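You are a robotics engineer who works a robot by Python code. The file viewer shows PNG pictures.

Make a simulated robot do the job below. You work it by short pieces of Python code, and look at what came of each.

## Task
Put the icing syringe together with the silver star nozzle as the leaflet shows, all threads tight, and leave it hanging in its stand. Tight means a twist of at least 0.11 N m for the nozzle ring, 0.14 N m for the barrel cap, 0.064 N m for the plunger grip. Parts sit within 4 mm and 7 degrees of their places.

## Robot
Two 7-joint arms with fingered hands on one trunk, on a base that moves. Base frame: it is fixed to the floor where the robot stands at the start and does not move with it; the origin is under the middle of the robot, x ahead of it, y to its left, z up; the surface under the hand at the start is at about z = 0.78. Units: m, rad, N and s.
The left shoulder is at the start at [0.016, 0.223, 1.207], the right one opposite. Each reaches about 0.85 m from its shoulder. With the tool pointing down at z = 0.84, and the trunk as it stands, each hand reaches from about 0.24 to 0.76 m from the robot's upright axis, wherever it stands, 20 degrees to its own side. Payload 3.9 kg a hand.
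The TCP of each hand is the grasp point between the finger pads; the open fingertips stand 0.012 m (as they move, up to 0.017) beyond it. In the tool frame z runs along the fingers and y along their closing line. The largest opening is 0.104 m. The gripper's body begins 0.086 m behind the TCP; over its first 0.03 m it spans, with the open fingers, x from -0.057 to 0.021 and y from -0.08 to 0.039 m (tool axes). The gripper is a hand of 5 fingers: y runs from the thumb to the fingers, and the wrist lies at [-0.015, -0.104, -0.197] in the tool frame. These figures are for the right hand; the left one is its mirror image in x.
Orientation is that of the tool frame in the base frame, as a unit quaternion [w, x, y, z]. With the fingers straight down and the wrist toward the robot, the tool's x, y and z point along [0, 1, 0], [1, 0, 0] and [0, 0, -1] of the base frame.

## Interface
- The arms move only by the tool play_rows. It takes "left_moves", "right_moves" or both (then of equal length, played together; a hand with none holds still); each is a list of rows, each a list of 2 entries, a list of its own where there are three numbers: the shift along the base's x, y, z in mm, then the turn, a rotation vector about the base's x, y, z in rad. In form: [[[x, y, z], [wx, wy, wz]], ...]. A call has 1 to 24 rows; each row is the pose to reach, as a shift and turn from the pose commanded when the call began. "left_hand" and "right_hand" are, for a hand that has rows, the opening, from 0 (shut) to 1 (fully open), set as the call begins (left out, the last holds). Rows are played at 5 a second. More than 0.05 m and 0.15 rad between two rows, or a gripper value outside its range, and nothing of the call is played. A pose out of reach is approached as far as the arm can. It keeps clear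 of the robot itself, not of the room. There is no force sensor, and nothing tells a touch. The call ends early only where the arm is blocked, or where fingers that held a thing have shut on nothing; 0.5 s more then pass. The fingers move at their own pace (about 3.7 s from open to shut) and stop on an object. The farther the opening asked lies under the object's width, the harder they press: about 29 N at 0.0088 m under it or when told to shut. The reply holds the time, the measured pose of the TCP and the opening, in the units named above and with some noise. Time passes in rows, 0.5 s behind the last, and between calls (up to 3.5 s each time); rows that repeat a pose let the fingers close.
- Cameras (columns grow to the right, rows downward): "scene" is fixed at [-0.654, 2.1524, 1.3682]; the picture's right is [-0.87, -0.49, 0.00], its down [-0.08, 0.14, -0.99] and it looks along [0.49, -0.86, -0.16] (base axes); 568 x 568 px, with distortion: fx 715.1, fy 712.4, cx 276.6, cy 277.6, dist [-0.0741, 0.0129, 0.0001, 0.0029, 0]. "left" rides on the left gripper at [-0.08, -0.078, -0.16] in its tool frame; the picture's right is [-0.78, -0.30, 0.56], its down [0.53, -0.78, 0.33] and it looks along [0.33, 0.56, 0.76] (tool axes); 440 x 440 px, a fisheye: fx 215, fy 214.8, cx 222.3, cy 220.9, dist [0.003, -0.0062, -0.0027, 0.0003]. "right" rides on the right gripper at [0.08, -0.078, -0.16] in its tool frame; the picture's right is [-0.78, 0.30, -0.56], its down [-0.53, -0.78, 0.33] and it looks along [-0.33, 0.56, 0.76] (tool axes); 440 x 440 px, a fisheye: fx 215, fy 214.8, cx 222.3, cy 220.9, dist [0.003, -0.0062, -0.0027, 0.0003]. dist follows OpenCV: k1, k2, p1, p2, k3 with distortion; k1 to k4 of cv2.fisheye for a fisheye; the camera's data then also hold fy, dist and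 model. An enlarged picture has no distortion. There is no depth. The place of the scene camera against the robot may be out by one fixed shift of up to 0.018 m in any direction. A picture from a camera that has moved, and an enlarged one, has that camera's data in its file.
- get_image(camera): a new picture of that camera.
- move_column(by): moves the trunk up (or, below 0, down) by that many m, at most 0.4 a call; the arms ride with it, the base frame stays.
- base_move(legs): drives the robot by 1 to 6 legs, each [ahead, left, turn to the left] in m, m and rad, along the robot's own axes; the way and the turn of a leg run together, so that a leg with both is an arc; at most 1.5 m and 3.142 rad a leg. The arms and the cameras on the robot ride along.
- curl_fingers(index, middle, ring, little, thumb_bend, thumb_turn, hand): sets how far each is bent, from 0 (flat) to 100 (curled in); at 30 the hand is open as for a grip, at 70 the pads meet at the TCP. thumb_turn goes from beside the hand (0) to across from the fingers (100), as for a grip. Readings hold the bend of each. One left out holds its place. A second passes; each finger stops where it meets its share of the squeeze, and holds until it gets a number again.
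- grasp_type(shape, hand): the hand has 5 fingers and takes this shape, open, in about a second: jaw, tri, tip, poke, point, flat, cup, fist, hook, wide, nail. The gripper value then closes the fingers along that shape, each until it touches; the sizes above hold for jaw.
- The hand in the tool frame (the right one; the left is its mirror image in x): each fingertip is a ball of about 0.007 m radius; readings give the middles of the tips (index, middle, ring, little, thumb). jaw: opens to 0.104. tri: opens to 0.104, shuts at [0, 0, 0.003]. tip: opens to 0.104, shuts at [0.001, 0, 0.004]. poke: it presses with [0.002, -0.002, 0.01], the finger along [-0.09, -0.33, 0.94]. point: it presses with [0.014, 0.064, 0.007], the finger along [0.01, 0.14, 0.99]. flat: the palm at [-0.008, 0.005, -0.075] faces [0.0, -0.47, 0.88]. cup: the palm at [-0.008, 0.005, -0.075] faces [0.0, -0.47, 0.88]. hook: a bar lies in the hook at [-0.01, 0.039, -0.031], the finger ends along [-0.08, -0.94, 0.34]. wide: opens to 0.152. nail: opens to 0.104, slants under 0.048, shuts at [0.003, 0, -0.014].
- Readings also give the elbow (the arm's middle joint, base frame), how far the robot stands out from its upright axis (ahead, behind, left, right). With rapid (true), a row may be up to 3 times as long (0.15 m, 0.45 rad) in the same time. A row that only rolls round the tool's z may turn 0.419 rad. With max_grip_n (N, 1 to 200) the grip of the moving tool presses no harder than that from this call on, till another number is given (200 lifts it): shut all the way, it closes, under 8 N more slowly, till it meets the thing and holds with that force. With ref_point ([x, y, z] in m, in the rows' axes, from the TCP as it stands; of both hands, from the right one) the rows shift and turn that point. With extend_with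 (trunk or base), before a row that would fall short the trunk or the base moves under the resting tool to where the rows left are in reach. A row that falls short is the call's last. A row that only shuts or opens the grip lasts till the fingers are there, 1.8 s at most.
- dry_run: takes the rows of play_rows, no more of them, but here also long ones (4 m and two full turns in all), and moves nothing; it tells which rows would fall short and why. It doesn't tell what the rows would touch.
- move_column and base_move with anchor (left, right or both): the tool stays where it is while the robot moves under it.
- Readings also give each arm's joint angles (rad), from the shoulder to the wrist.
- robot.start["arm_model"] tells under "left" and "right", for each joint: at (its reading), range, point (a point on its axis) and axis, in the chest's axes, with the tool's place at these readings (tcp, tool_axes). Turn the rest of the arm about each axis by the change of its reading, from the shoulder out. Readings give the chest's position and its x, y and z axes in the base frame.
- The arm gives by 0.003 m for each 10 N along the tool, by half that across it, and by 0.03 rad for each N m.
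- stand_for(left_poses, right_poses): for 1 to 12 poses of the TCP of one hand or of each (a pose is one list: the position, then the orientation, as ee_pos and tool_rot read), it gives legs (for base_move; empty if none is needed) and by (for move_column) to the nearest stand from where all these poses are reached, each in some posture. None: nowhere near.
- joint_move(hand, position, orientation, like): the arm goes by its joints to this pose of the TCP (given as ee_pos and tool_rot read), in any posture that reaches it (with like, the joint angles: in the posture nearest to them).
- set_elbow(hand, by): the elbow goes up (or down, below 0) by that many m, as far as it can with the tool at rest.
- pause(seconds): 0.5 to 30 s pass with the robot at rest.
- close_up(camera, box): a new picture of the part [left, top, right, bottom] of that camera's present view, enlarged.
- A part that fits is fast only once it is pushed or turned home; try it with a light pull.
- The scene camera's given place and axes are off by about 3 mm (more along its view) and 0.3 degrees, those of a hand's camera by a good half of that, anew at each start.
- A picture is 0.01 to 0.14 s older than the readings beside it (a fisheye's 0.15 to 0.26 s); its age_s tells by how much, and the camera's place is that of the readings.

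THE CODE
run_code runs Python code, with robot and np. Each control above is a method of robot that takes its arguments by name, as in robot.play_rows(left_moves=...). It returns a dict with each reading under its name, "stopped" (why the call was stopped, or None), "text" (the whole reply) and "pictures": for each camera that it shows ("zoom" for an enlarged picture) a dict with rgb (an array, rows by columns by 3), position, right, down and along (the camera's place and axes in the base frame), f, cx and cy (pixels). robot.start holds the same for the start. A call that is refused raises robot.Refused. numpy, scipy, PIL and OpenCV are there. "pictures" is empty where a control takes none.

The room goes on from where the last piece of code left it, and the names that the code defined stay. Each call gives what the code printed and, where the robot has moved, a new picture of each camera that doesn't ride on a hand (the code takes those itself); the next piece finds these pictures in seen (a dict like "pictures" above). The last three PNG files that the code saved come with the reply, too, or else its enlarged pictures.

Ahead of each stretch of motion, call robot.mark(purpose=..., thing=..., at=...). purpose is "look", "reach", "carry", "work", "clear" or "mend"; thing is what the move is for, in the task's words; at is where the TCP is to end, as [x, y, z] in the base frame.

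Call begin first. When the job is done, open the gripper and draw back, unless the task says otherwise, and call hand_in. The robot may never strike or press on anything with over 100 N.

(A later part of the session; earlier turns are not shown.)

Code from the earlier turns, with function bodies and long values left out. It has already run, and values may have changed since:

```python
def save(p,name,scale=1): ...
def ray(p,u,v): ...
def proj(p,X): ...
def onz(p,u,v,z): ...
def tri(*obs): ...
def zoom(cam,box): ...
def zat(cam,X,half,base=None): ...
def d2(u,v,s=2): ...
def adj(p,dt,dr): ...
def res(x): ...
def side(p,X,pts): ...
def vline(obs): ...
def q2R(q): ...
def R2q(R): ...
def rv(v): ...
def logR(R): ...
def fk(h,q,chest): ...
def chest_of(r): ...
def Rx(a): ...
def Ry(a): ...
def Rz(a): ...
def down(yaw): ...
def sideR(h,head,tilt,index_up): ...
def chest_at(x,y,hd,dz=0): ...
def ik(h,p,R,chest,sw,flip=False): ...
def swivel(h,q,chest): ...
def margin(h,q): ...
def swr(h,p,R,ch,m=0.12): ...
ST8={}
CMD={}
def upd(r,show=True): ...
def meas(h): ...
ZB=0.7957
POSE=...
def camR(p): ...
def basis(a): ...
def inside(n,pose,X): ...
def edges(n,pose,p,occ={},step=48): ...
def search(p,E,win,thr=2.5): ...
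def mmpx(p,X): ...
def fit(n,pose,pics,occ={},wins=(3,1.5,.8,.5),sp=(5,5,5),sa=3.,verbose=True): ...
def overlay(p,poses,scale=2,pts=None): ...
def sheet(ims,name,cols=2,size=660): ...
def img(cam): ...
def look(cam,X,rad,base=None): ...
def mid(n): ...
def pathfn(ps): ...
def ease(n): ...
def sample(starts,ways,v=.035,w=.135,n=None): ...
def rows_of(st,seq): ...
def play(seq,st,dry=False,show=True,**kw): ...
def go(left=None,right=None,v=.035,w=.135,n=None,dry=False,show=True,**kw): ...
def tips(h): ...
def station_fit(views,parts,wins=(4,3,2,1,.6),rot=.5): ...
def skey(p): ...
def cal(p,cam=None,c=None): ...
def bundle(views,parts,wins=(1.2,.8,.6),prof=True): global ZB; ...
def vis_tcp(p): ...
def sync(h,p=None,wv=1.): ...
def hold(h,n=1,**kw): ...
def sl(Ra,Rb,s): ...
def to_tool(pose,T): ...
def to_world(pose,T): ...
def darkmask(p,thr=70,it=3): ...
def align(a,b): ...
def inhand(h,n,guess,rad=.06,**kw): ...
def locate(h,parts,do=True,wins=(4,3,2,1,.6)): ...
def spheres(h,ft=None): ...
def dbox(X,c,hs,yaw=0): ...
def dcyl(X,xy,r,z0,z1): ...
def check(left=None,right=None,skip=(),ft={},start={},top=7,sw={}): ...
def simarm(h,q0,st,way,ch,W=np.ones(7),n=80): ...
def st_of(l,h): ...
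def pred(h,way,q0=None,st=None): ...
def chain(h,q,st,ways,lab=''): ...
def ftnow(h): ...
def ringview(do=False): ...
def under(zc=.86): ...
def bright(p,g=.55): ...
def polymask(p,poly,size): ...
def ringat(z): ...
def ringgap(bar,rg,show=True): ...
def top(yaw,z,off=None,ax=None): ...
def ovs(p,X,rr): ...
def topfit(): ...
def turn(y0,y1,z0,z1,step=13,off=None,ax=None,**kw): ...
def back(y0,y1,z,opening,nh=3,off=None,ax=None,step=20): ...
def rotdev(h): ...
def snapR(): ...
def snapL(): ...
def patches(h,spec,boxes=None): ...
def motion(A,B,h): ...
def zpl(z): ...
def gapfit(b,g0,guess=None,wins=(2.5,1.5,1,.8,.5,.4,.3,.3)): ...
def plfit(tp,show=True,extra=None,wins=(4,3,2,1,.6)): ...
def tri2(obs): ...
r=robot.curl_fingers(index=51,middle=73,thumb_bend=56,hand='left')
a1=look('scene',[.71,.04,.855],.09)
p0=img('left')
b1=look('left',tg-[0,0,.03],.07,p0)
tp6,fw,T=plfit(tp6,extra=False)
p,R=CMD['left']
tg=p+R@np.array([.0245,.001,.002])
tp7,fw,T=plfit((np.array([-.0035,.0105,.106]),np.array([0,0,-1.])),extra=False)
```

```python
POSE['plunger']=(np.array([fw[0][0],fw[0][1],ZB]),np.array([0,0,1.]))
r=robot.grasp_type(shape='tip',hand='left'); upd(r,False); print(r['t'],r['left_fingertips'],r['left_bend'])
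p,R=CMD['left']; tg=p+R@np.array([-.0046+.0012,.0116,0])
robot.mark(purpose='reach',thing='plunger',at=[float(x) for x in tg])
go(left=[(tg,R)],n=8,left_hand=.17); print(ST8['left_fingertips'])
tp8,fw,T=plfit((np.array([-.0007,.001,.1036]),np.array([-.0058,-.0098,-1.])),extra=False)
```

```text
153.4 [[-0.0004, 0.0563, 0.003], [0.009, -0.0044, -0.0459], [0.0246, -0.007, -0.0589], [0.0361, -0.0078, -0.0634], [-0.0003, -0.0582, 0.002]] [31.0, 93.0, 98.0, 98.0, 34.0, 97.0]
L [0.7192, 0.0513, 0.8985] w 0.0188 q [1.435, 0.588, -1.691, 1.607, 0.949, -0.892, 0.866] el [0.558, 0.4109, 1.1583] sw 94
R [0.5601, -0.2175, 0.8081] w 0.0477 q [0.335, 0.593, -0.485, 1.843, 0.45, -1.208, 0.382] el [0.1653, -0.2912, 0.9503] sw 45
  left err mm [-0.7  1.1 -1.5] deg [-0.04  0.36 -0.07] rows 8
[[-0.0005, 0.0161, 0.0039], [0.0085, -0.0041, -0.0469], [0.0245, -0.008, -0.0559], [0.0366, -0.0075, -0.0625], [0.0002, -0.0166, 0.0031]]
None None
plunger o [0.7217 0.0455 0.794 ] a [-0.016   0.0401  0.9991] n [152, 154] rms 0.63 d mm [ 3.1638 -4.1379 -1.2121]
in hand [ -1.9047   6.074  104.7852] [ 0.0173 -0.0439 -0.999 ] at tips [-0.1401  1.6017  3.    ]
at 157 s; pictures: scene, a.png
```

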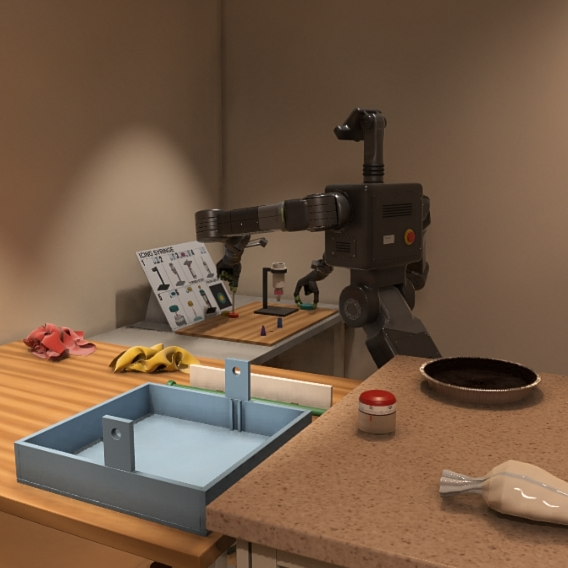

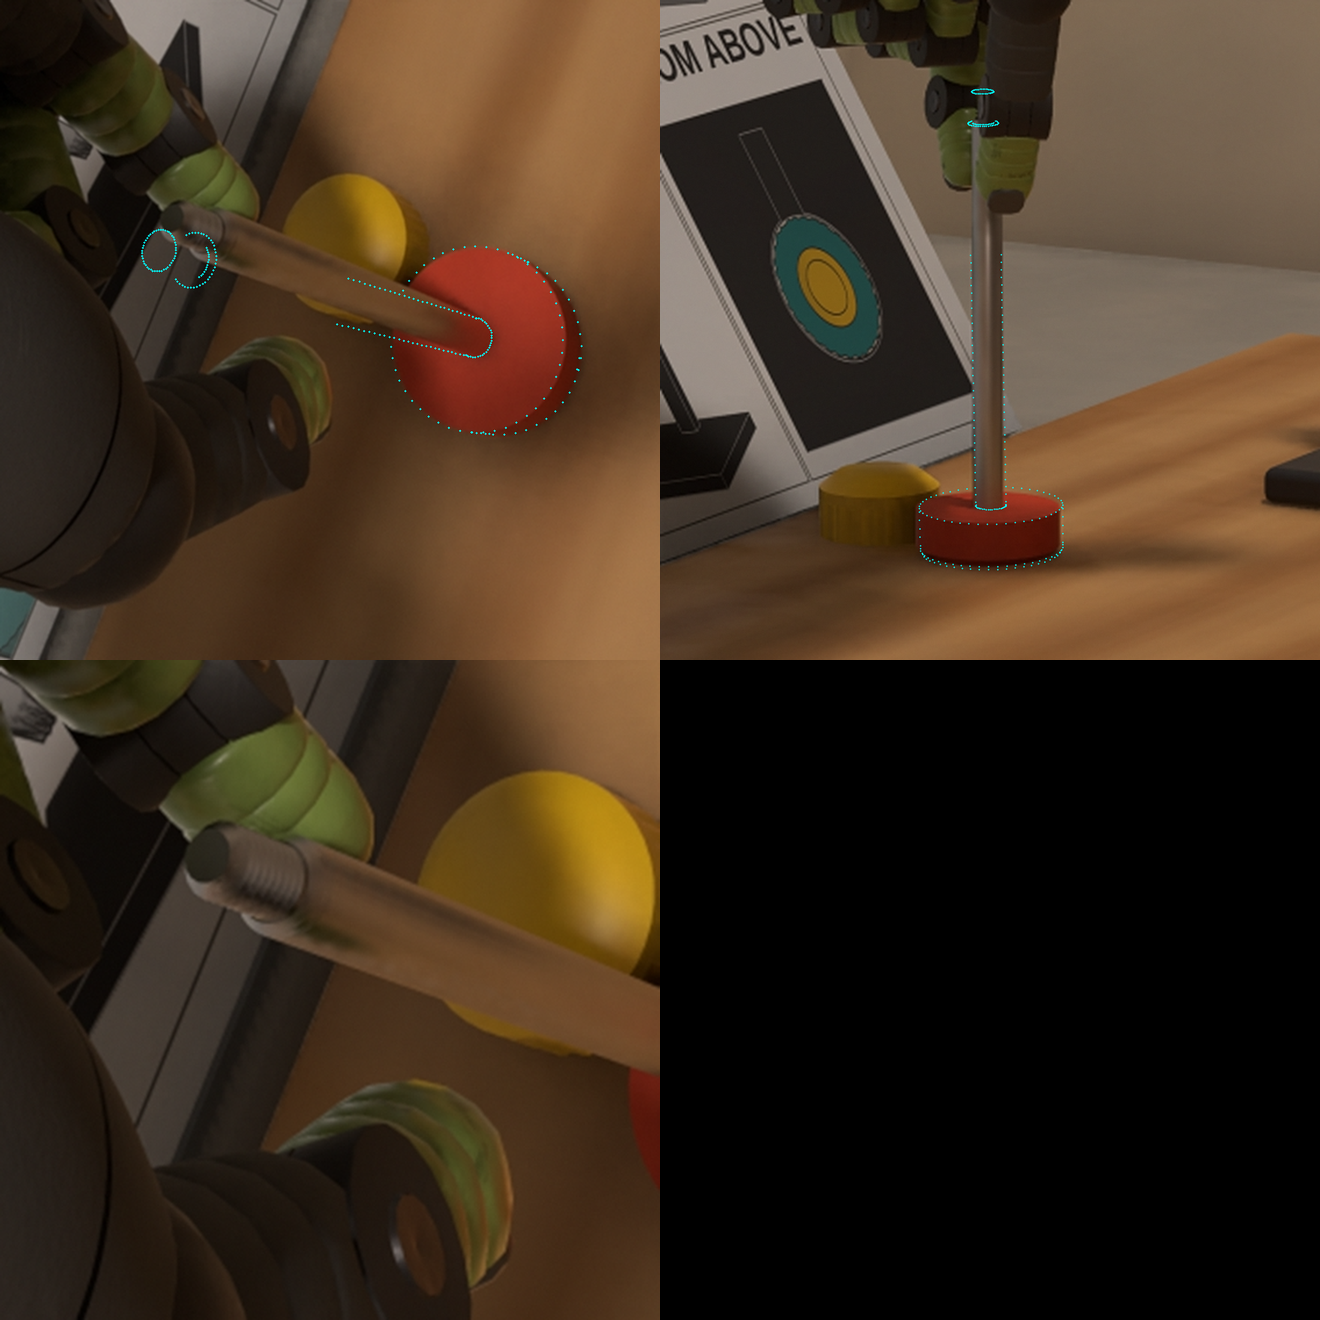

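```python
def nrm(v): v=np.array(v,float); return v/np.linalg.norm(v)
tp8,fw,T=plfit((np.array([-.0015,.0065,.1045]),nrm([-.0058,-.0098,-1.])),extra=False,wins=(3,2,1,.6))
tp8,fw,T=plfit((tp8[0],nrm(tp8[1])),extra=True,wins=(2,1,.6)); print(T[0])
TL,vL=locate('left',['grip','stand'],do=False)
print(to_world(tp8,TL))
```

```text
None None
plunger o [0.7226 0.0459 0.7935] a [-0.0073 -0.0023  1.    ] n [219, 226] rms 0.54 d mm [ 0.2964  0.3704 -0.7519]
in hand [ -1.0229   6.5004 105.2501] [-0.01   -0.0103 -0.9999] at tips [-2.0495  5.4451  3.    ]
None None
plunger o [0.7227 0.0459 0.7935] a [-0.0101 -0.0025  0.9999] n [207, 222, 57] rms 0.54 d mm [ 0.1452  0.0378 -0.0257]
in hand [ -0.9018   6.5892 105.2748] [-0.0119 -0.0124 -0.9999] at tips [-2.1224  5.324   3.    ]
[0.7189 0.0507 0.8988]
left [0.608  0.0385 1.0596] world dt [0.4661 2.1057 0.441 ] dr [0.0485 0.0861 0.1265] rms 0.5399986248983911
  true-cmd mm [-0.5  2.6 -0.8] deg [ 0.06  0.41 -0.17] true-reading [0.2 1.5 0.7]
(array([0.7232, 0.0481, 0.7939]), array([-0.01  , -0.0026,  0.9999]))
at 157 s; pictures: a.png
```

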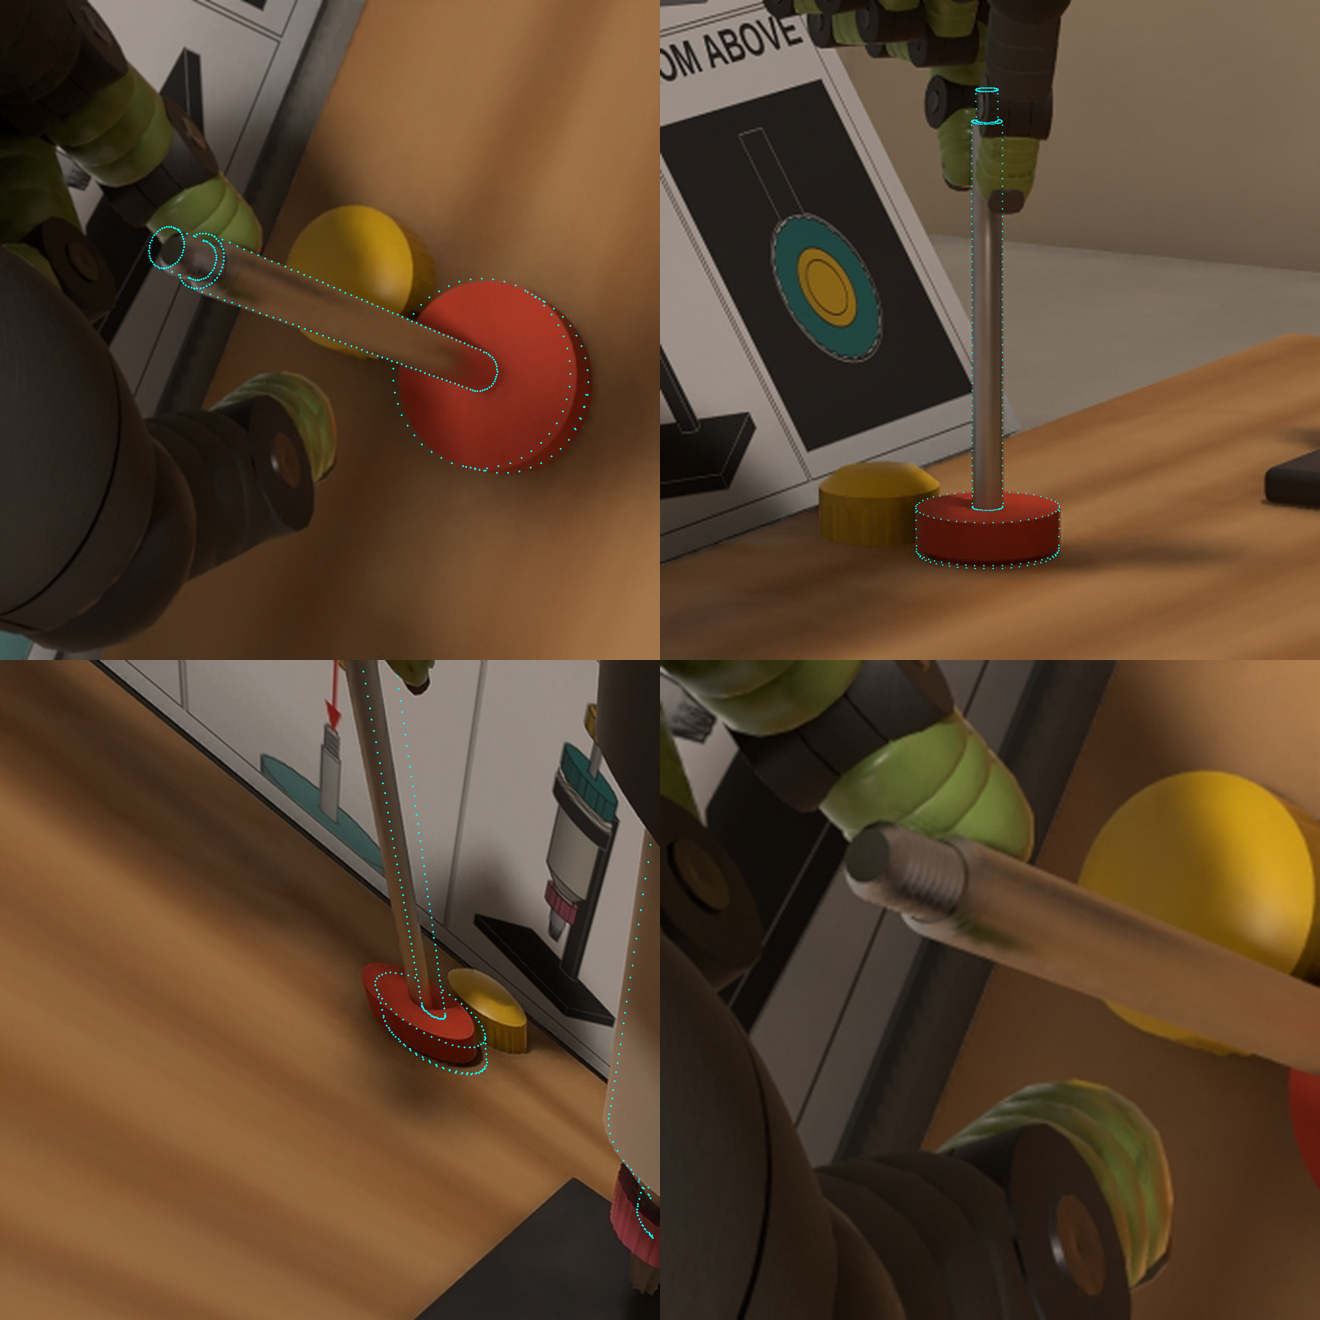

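```python
pw=(np.array([.7228,.047,ZB]),np.array([0,0,1.]))
tp9,o1=inhand('left','plunger',to_tool(pw,TL),.05,f=1.3,sp=(3,3,.3),sa=.1,wins=(2,1.5,1,.6,.4))
print((tp9[0]+tp9[1]*(tp9[0][2]-.0035))*1e3)
ft=np.array(ST8['left_fingertips']); p0=img('left'); T=vis_tcp(p0); z=look('left',T[0],.03,p0)
sheet([o1,overlay(z,{'plunger':to_world(tp9,T)},pts=ft[[0,4]]@T[1].T+T[0])],'a.png',2,660)
```

```text
plunger o [0.7219 0.0478 0.7939] a [0.0001 0.0001 1.    ] n [235] rms 0.42 d mm [-0.8995  0.8132 -0.0045]
  in left [ -1.8938   5.7521 105.3323] [-0.0035 -0.0063 -1.    ]
[-2.2511  5.1099  3.5027]
at 157 s; pictures: a.png
```

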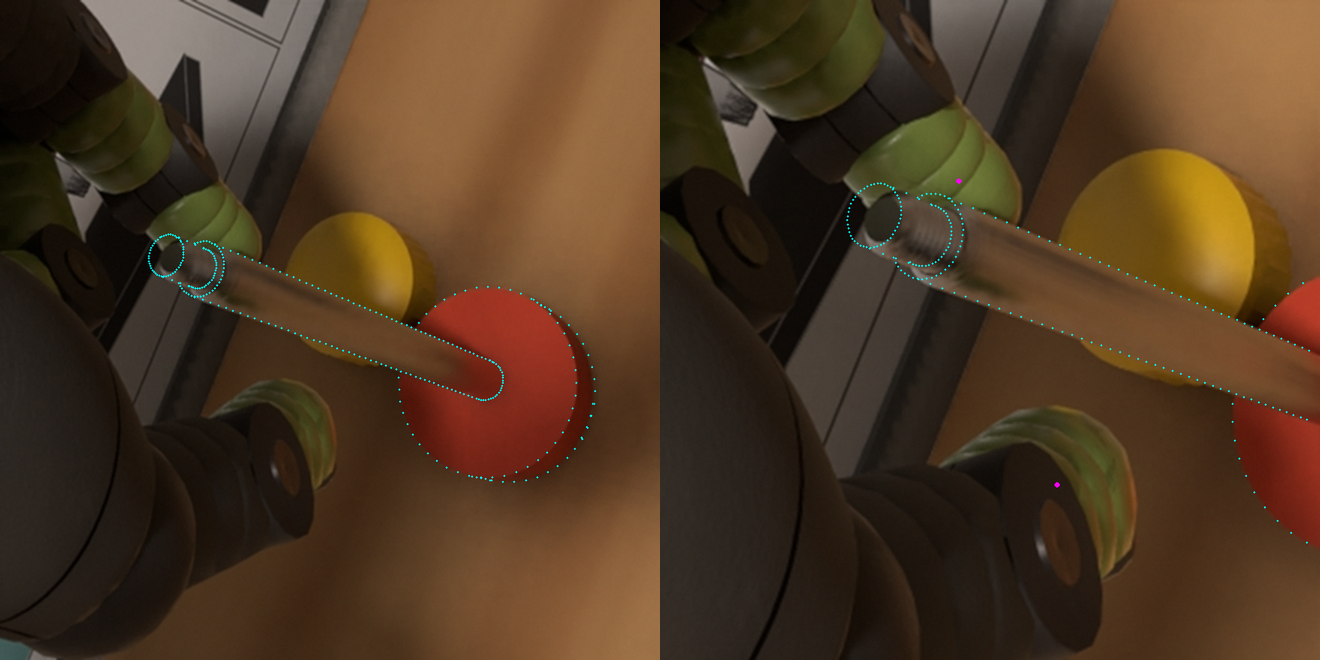

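```python
CMD['left']=(TL[0],CMD['left'][1]); p,R=CMD['left']; tg=p+R@np.array([-.0022,.0052,0])
go(left=[(tg,R)],n=2); print(ST8['left_fingertips'])
tp10,o1=inhand('left','plunger',(tp9[0]-[-.0022,.0052,0],tp9[1]),.05,f=1.3,sp=(3,3,1),sa=.2,wins=(3,2,1.5,1,.6,.4))
print((tp10[0]+tp10[1]*(tp10[0][2]-.0035))*1e3)
ft=np.array(ST8['left_fingertips']); p0=img('left'); T=vis_tcp(p0); z=look('left',T[0],.03,p0)
sheet([o1,overlay(z,{'plunger':to_world(tp10,T)},pts=ft[[0,4]]@T[1].T+T[0])],'a.png',2,660)
```

```text
L [0.7221, 0.0478, 0.8988] w 0.0188 q [1.433, 0.571, -1.688, 1.583, 0.958, -0.888, 0.855] el [0.5573, 0.404, 1.1593] sw 94
R [0.5601, -0.2175, 0.8081] w 0.0477 q [0.335, 0.593, -0.485, 1.843, 0.45, -1.208, 0.382] el [0.1653, -0.2912, 0.9503] sw 45
  left err mm [ 0.1 -0.  -0.4] deg [-0.04  0.36 -0.07] rows 2
[[-0.0005, 0.0161, 0.0039], [0.0085, -0.0041, -0.0469], [0.0245, -0.008, -0.0559], [0.0366, -0.0075, -0.0625], [0.0002, -0.0166, 0.0031]]
plunger o [0.7241 0.0453 0.792 ] a [-0.0022 -0.0017  1.    ] n [274] rms 0.40 d mm [ 0.5192 -0.7184 -0.5346]
  in left [  0.0764   1.412  105.8609] [-0.0052 -0.0083 -1.    ]
[-0.4605  0.5575  3.505 ]
at 157 s; pictures: scene, a.png
```

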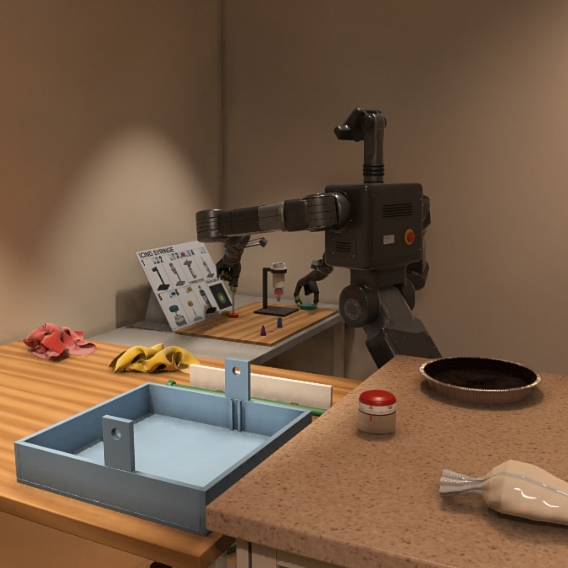

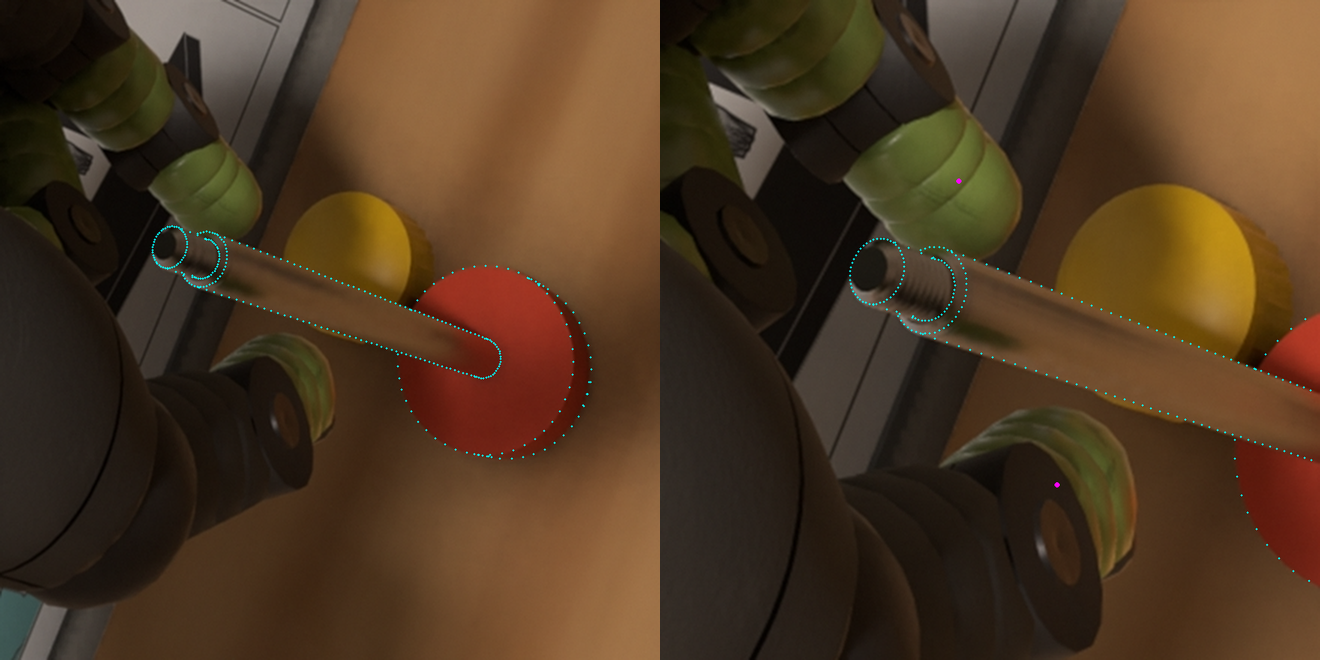

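```python
hold('left',1,left_hand=0,max_grip_n=6)
tp11,o1=inhand('left','plunger',tp10,.05,f=1.3,sp=(3,3,1),sa=2,wins=(3,2,1.5,1,.6,.4))
print((tp11[0]+tp11[1]*(tp11[0][2]-.0035))*1e3)
ft=np.array(ST8['left_fingertips']); p0=img('left'); T=vis_tcp(p0); z=look('left',T[0],.03,p0)
sheet([o1,overlay(z,{'plunger':to_world(tp11,T)},pts=ft[[0,4]]@T[1].T+T[0]),look('scene',T[0]-[0,0,.045],.08)],'a.png',3,560)
```

```text
left t 158.7 w 0.0047 [68.0, 96.0, 98.0, 99.0, 68.0, 100.0] [[-0.0011, 0.0078, 0.0036], [0.0075, -0.0046, -0.0523], [0.024, -0.0071, -0.0596], [0.0364, -0.0072, -0.0659], [0.0, -0.0099, 0.0028]] [0.722, 0.0478, 0.8987]
plunger o [0.7232 0.0476 0.7919] a [-0.0009 -0.0032  1.    ] n [254] rms 0.39 d mm [-0.7665  2.2744 -0.009 ]
  in left [  1.3596  -0.6162 105.8813] [-0.0052 -0.0056 -1.    ]
[ 0.8272 -1.1903  3.503 ]
at 159 s; pictures: scene, a.png
```

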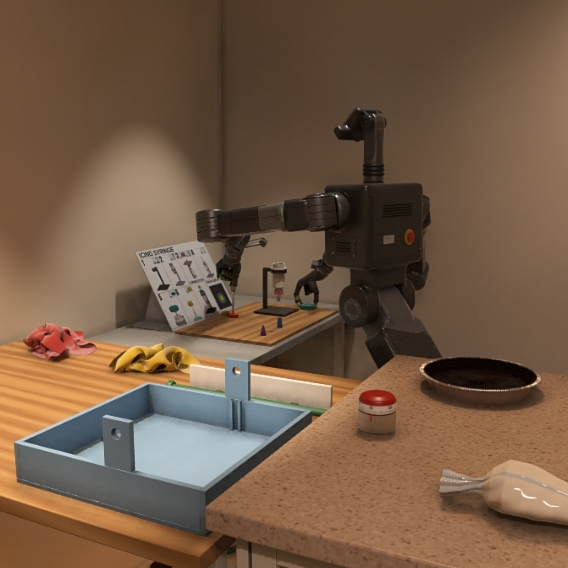

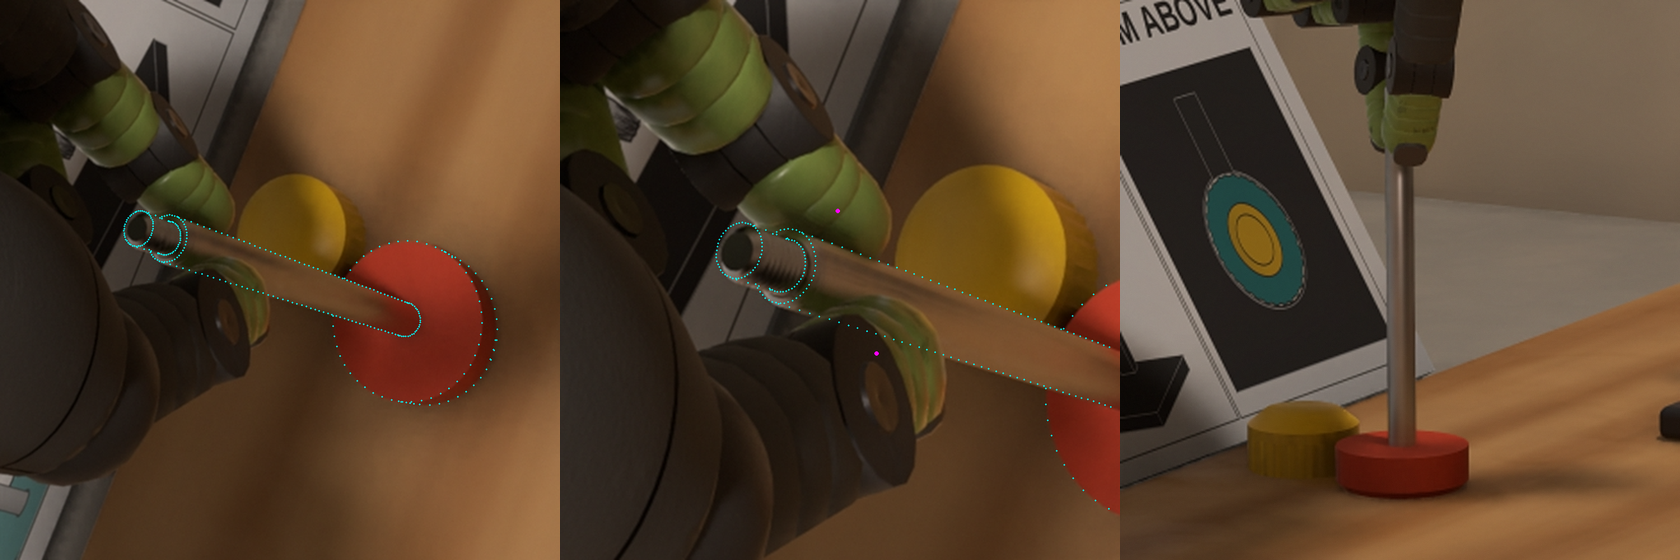

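```python
robot.mark(purpose='carry',thing='plunger',at=[.6184,-.1018,1.001])
p,R=CMD['left']; go(left=[(p+[-.002,0,.016],R)],n=3); print(ST8['left_fingertips'])
tp12,o1=inhand('left','plunger',tp11,.05,f=1.3,sp=(3,3,1),sa=2,wins=(3,2,1.5,1,.6,.4))
print((tp12[0]+tp12[1]*(tp12[0][2]-.0035))*1e3)
ft=np.array(ST8['left_fingertips']); p0=img('left'); T=vis_tcp(p0); z=look('left',T[0],.03,p0)
sheet([o1,overlay(z,{'plunger':to_world(tp12,T)},pts=ft[[0,4]]@T[1].T+T[0]),overlay(look('scene',T[0]-[0,0,.045],.08),{'plunger':to_world(tp12,T)})],'a.png',3,560)
```

```text
L [0.7205, 0.0469, 0.9153] w 0.004 q [1.457, 0.581, -1.674, 1.611, 0.979, -0.92, 0.852] el [0.5587, 0.4113, 1.1671] sw 93
R [0.5601, -0.2174, 0.8081] w 0.0477 q [0.335, 0.593, -0.485, 1.843, 0.45, -1.208, 0.382] el [0.1653, -0.2912, 0.9503] sw 45
  left err mm [ 0.5 -0.9  0.1] deg [-0.1   0.21 -0.07] rows 3
[[-0.0011, 0.0078, 0.0036], [0.008, -0.0023, -0.059], [0.0254, -0.0053, -0.0651], [0.0373, -0.0052, -0.0687], [0.0, -0.0099, 0.0028]]
plunger o [0.7177 0.0494 0.8097] a [ 0.0105 -0.0172  0.9998] n [262] rms 0.39 d mm [-1.6011  1.7175 -0.0532]
  in left [  1.6795  -2.9419 105.9501] [-0.0102  0.0118 -0.9999]
[ 0.6386 -1.7329  3.5124]
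at 160 s; pictures: scene, a.png
```

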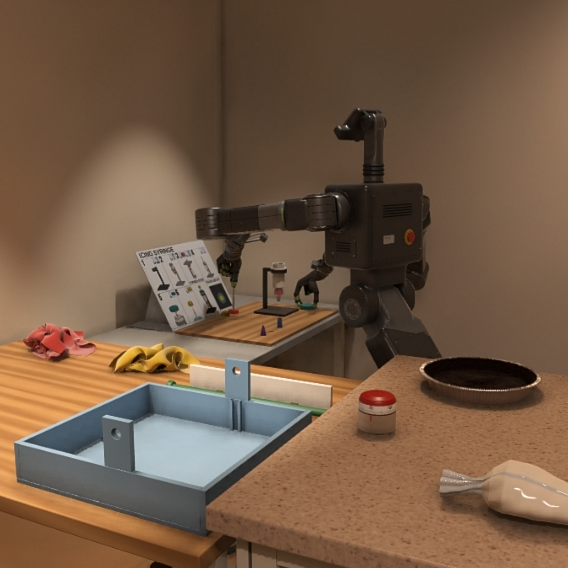

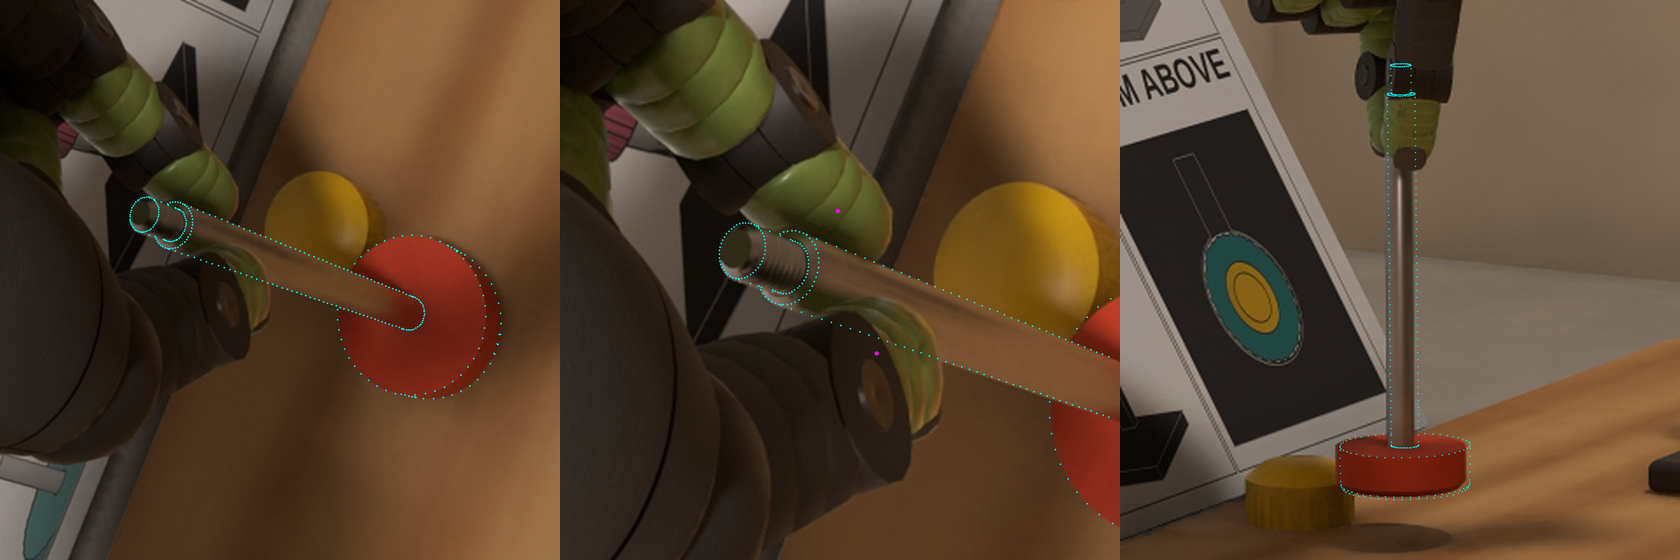

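```python
BA=POSE['barrel'][0].copy(); p,R=CMD['left']
R1=down(-28); R1=align(R1@tp12[1],np.array([0,0,1.]))@R1
h1=np.array([BA[0],BA[1],BA[2]+.012])-R1@tp12[0]
way=[(np.array([.695,.015,1.03]),sl(R,R1,.5)),(np.array([.66,-.035,1.103]),sl(R,R1,.85)),(h1+[.01,.018,.008],R1),(h1,R1)]
pred('left',way); check(left=way,skip=('plunger',))
sq=sample({'left':CMD['left']},{'left':way},v=.03)['left']
for pp,RR_ in sq: o=pp+RR_@tp12[0]; print((np.hypot(*(o[:2]-BA[:2]))*1e3).round(), ((o[2]-BA[2])*1e3).round(),end=' | ')
d=go(left=way,v=.03,dry=True)
```

```text
[ 1.52  0.57 -1.64  1.66  1.01 -1.01  0.9 ] [0.56  0.407 1.188] sw 92 m 0.85
   [ 1.59  0.55 -1.61  1.69  1.05 -1.1   0.95] [0.563 0.398 1.207] sw 92 m 0.83
   [ 1.65  0.51 -1.58  1.7   1.09 -1.18  1.  ] [0.565 0.385 1.225] sw 92 m 0.82
   [ 1.71  0.45 -1.55  1.69  1.14 -1.27  1.04] [0.565 0.368 1.245] sw 92 m 0.74
   [ 1.77  0.38 -1.53  1.66  1.17 -1.34  1.09] [0.564 0.345 1.264] sw 93 m 0.67
   [ 1.78  0.3  -1.52  1.63  1.17 -1.38  1.16] [0.563 0.317 1.27 ] sw 94 m 0.63
   [ 1.79  0.2  -1.53  1.58  1.16 -1.4   1.23] [0.559 0.285 1.274] sw 95 m 0.60
   [ 1.78  0.13 -1.54  1.55  1.14 -1.41  1.27] [0.555 0.263 1.272] sw 96 m 0.53
L grip 97 (tip0 @0.02); L barrel 107 (tip0 @1.00); L post 109 (prox0 @0.19); L sarm 112 (mid0 @0.26); L board 114 (tip0 @0.02); L leaflet 118 (knuckle @0.02); L sring 118 (tip0 @0.36)
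180.0 -155.0 | 174.0 -133.0 | 166.0 -108.0 | 156.0 -85.0 | 145.0 -63.0 | 133.0 -41.0 | 119.0 -16.0 | 102.0 5.0 | 85.0 17.0 | 64.0 19.0 | 41.0 20.0 | 19.0 20.0 | 6.0 16.0 | 0.0 12.0 | 14 rows: every row is in reach
left fingertips at the last pose, as now bent (base frame): [[0.626, -0.109, 1.093], [0.621, -0.096, 1.156], [0.626, -0.079, 1.161], [0.632, -0.069, 1.166], [0.611, -0.1, 1.094]]
at 160 s; pictures: scene
```

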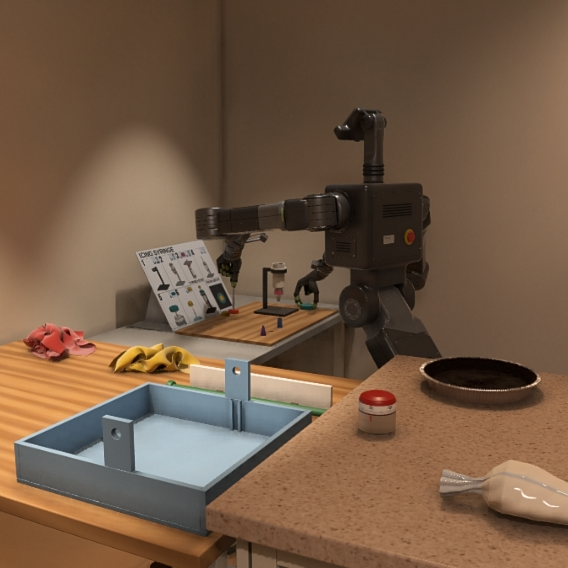

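```python
go(left=way,v=.03); print(ST8['left_fingertips'])
def plrel(tp,rad=.04):
    p0=img('left'); T=vis_tcp(p0); pw=to_world(tp,T)
    zl=look('left',pw[0]+pw[1]*.07,.055,p0); zb=look('left',BA,.045,p0); zs=look('scene',(pw[0]+BA)/2+[0,0,.02],.06)
    f=fit('plunger',pw,[zl],{'barrel':POSE['barrel']},wins=(3,2,1,.6,.4),sp=(4,4,.7),sa=2,verbose=False); t=to_tool(f,T); t=(t[0],nrm(t[1]))
    b=fit('barrel',POSE['barrel'],[zb],{'plunger':f,'stand':POSE['stand']},wins=(3,2,1,.6,.4),sp=(4,4,1),sa=.3,verbose=False)
    fs=fit('plunger',(f[0]-b[0]+POSE['barrel'][0],f[1]),[zs],{'barrel':POSE['barrel']},wins=(3,2,1,.6,.4),sp=(1,1,3),sa=1,verbose=False)
    bs=fit('barrel',POSE['barrel'],[zs],{'plunger':fs,'stand':POSE['stand']},wins=(2,1,.6,.4),sp=(1,1,3),sa=.5,verbose=False)
    print('in hand',t[0]*1e3,t[1],'| hand cam: piston-barrel',(f[0]-b[0])*1e3,'axis',f[1],'| scene',(fs[0]-bs[0])*1e3,'axis',fs[1],'barrel',bs[0],bs[1])
    sheet([overlay(zl,{'plunger':f,'barrel':b}),overlay(zb,{'plunger':f,'barrel':b}),overlay(zs,{'plunger':fs,'barrel':bs}),look('right',BA+[0,0,.005],.045)],'a.png',2,660)
    return t,f,b,fs,bs
tp13,f,b,fs,bs=plrel(tp12)
```

```text
L [0.6183, -0.1052, 1.0975] w 0.0045 q [1.787, 0.127, -1.534, 1.546, 1.145, -1.407, 1.264] el [0.5575, 0.2637, 1.2675] sw 96
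R [0.5598, -0.2174, 0.8078] w 0.048 q [0.339, 0.595, -0.483, 1.847, 0.452, -1.213, 0.384] el [0.1634, -0.2903, 0.9499] sw 45
  left err mm [-1.1 -2.2  0.6] deg [-0.07  0.05 -0.15] rows 14
[[-0.0009, 0.0093, 0.0038], [0.008, -0.0023, -0.059], [0.0252, -0.0048, -0.065], [0.0366, -0.0051, -0.0709], [-0.0005, -0.0103, 0.003]]
in hand [ -0.3635  -4.3659 105.9665] [ 0.0028  0.0296 -0.9996] | hand cam: piston-barrel [-3.1325 -3.4903 12.3621] axis [0.0243 0.0025 0.9997] | scene [-1.7775 -1.7976 12.5509] axis [ 0.0142 -0.0129  0.9998] barrel [ 0.6183 -0.1021  0.9787] [ 0.0021  0.0032 -1.    ]
at 163 s; pictures: scene, a.png
```

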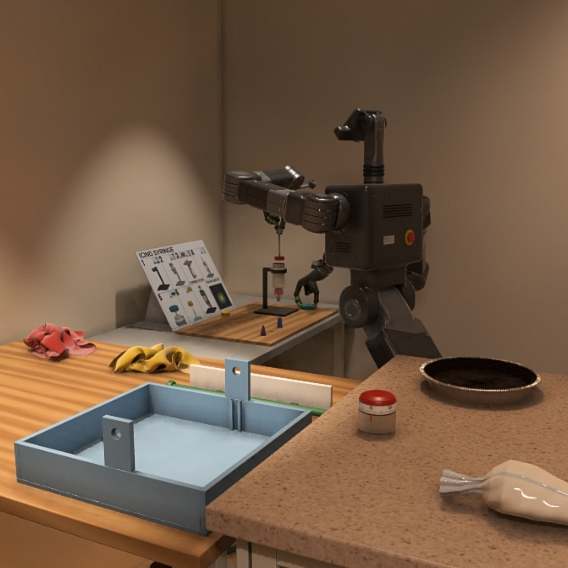

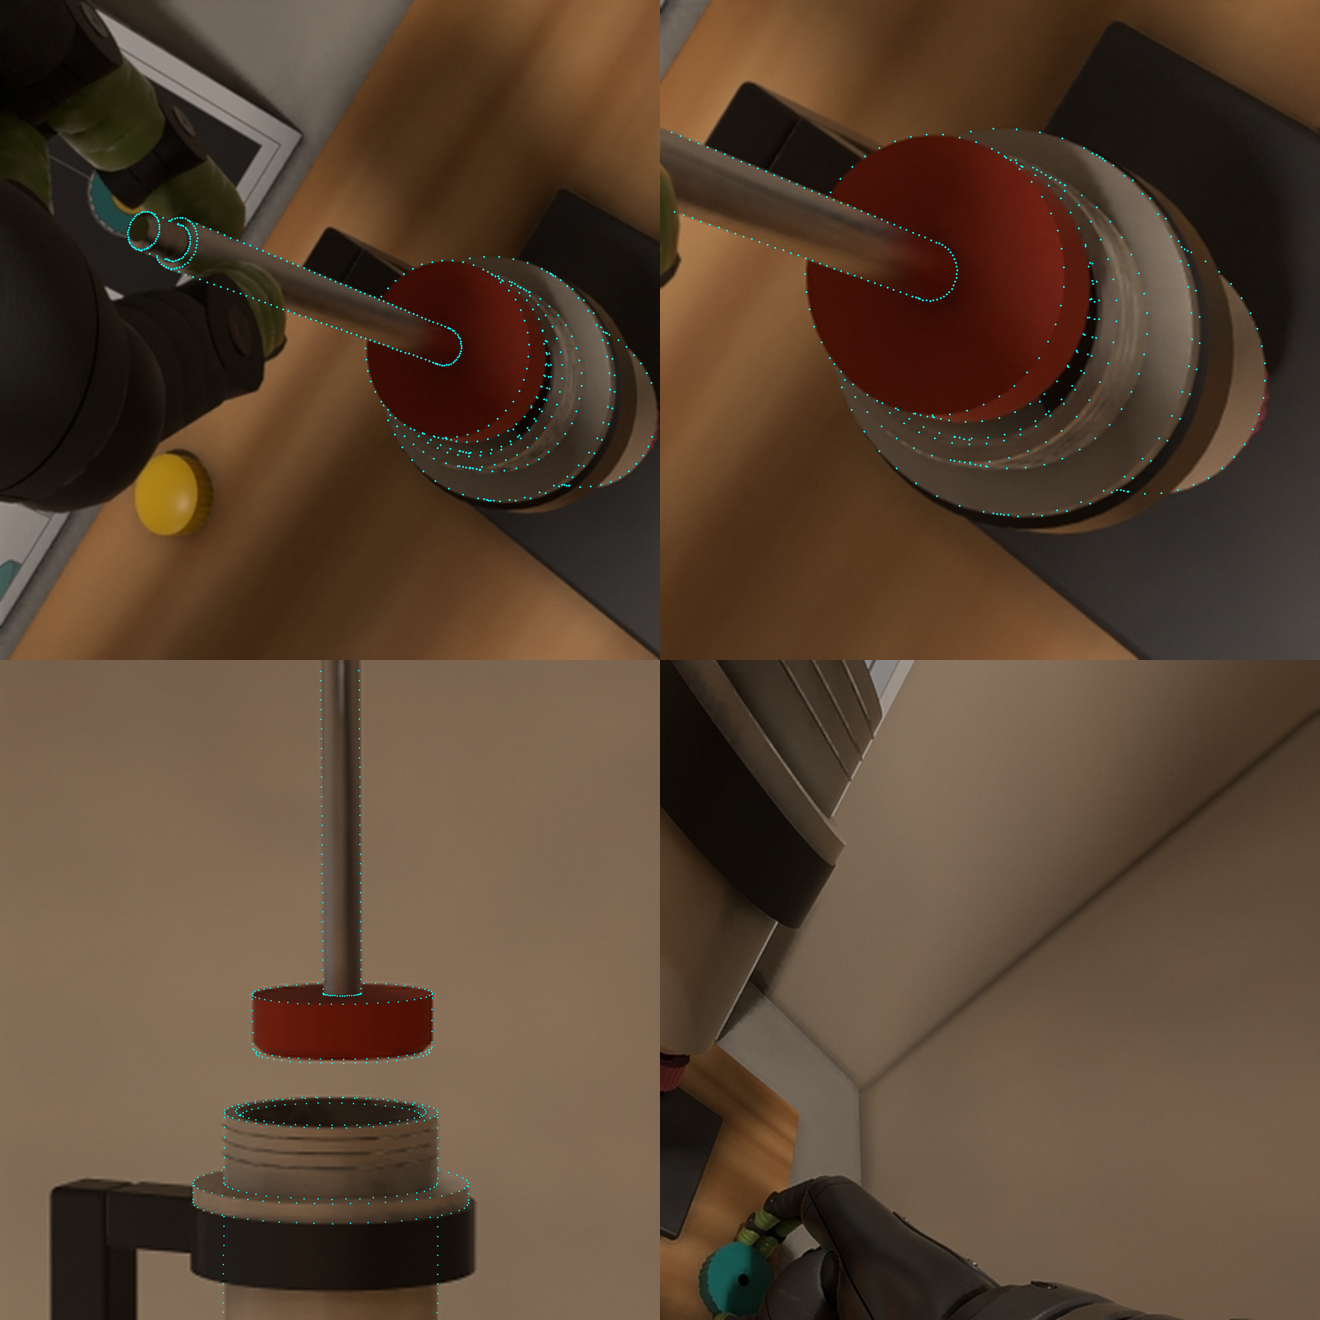

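```python
p,R=CMD['left']; go(left=[(p+[.0022,.0024,-.0095],R)],n=4)
tp14,f,b,fs,bs=plrel(tp13)
```

```text
L [0.6224, -0.1026, 1.0877] w 0.0051 q [1.784, 0.138, -1.559, 1.555, 1.141, -1.384, 1.272] el [0.5593, 0.2621, 1.2684] sw 97
R [0.5598, -0.2175, 0.8077] w 0.048 q [0.339, 0.595, -0.483, 1.847, 0.452, -1.213, 0.384] el [0.1652, -0.2941, 0.948] sw 45
  left err mm [ 0.8 -2.   0.3] deg [ 0.09  0.01 -0.15] rows 4
in hand [  0.2849  -5.0058 105.9082] [-0.0011  0.0355 -0.9994] | hand cam: piston-barrel [-0.5554  0.1955  3.6481] axis [ 0.0269 -0.0035  0.9996] | scene [-0.3418  1.2065  3.8693] axis [ 0.024  -0.0144  0.9996] barrel [ 0.6183 -0.102   0.9787] [ 0.0023  0.0028 -1.    ]
at 164 s; pictures: scene, a.png
```

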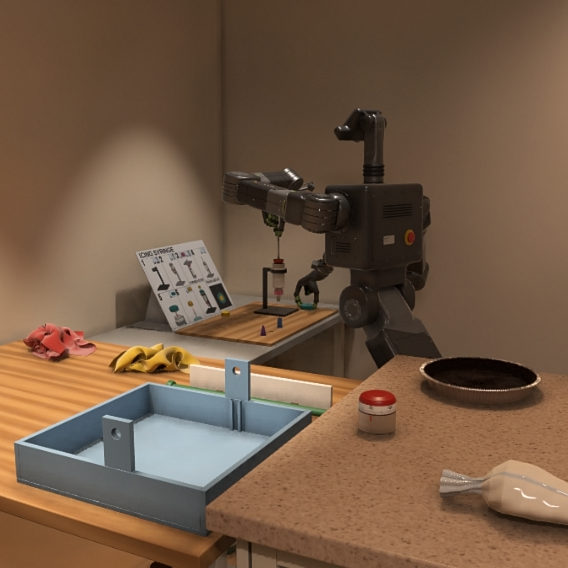

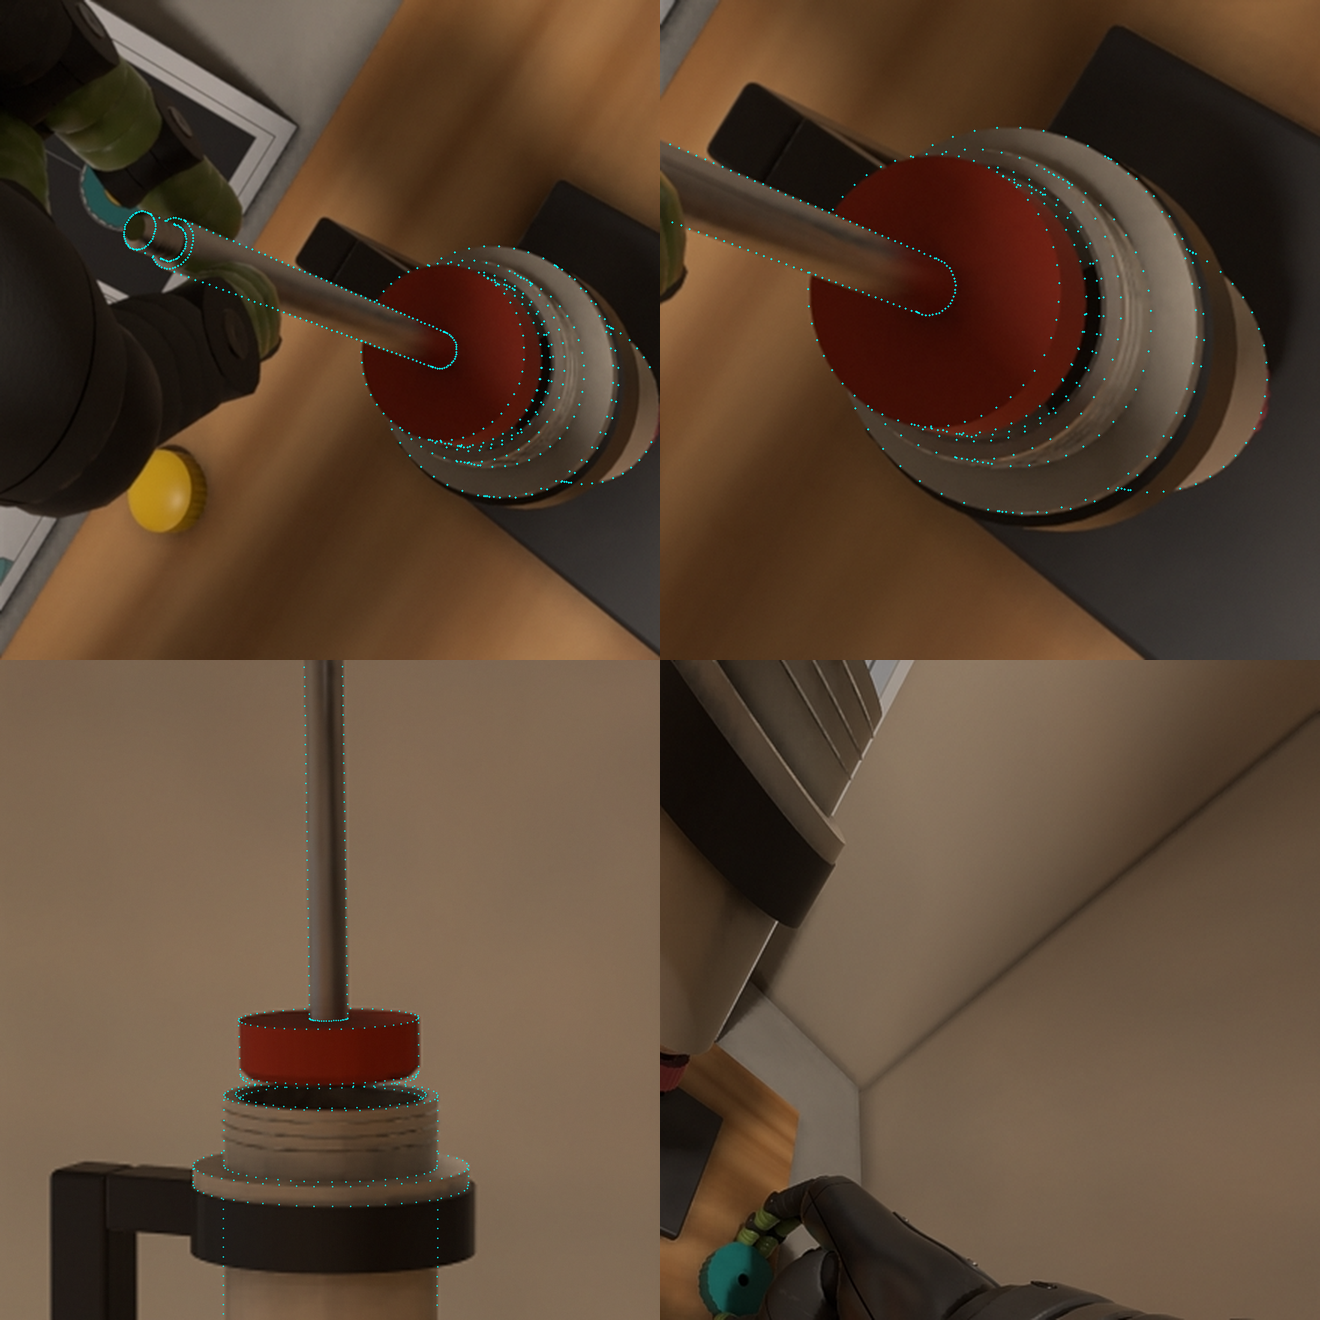

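```python
p,R=CMD['left']; go(left=[(p+[.0003,-.0004,-.011],R)],n=4); print(ST8['left_fingertips'])
tp15,f,b,fs,bs=plrel(tp14)
```

```text
L [0.6221, -0.103, 1.0776] w 0.0056 q [1.766, 0.138, -1.571, 1.559, 1.122, -1.374, 1.283] el [0.559, 0.2655, 1.2617] sw 96
R [0.5598, -0.2176, 0.8077] w 0.048 q [0.339, 0.595, -0.483, 1.847, 0.452, -1.213, 0.384] el [0.1652, -0.2941, 0.948] sw 45
  left err mm [ 0.2 -2.   1.2] deg [-0.07  0.05 -0.15] rows 4
[[-0.0015, 0.0081, 0.0044], [0.008, -0.0023, -0.059], [0.0252, -0.0048, -0.065], [0.0366, -0.0051, -0.0709], [0.0006, -0.01, 0.0018]]
in hand [  0.7035  -5.0965 105.7887] [-0.0055  0.0361 -0.9993] | hand cam: piston-barrel [ 0.2927  0.9426 -8.0217] axis [ 0.0271 -0.0085  0.9996] | scene [-0.9397  0.7047 -6.6096] axis [ 0.0345 -0.0087  0.9994] barrel [ 0.6182 -0.1019  0.9788] [ 0.0026  0.0012 -1.    ]
at 165 s; pictures: scene, a.png
```

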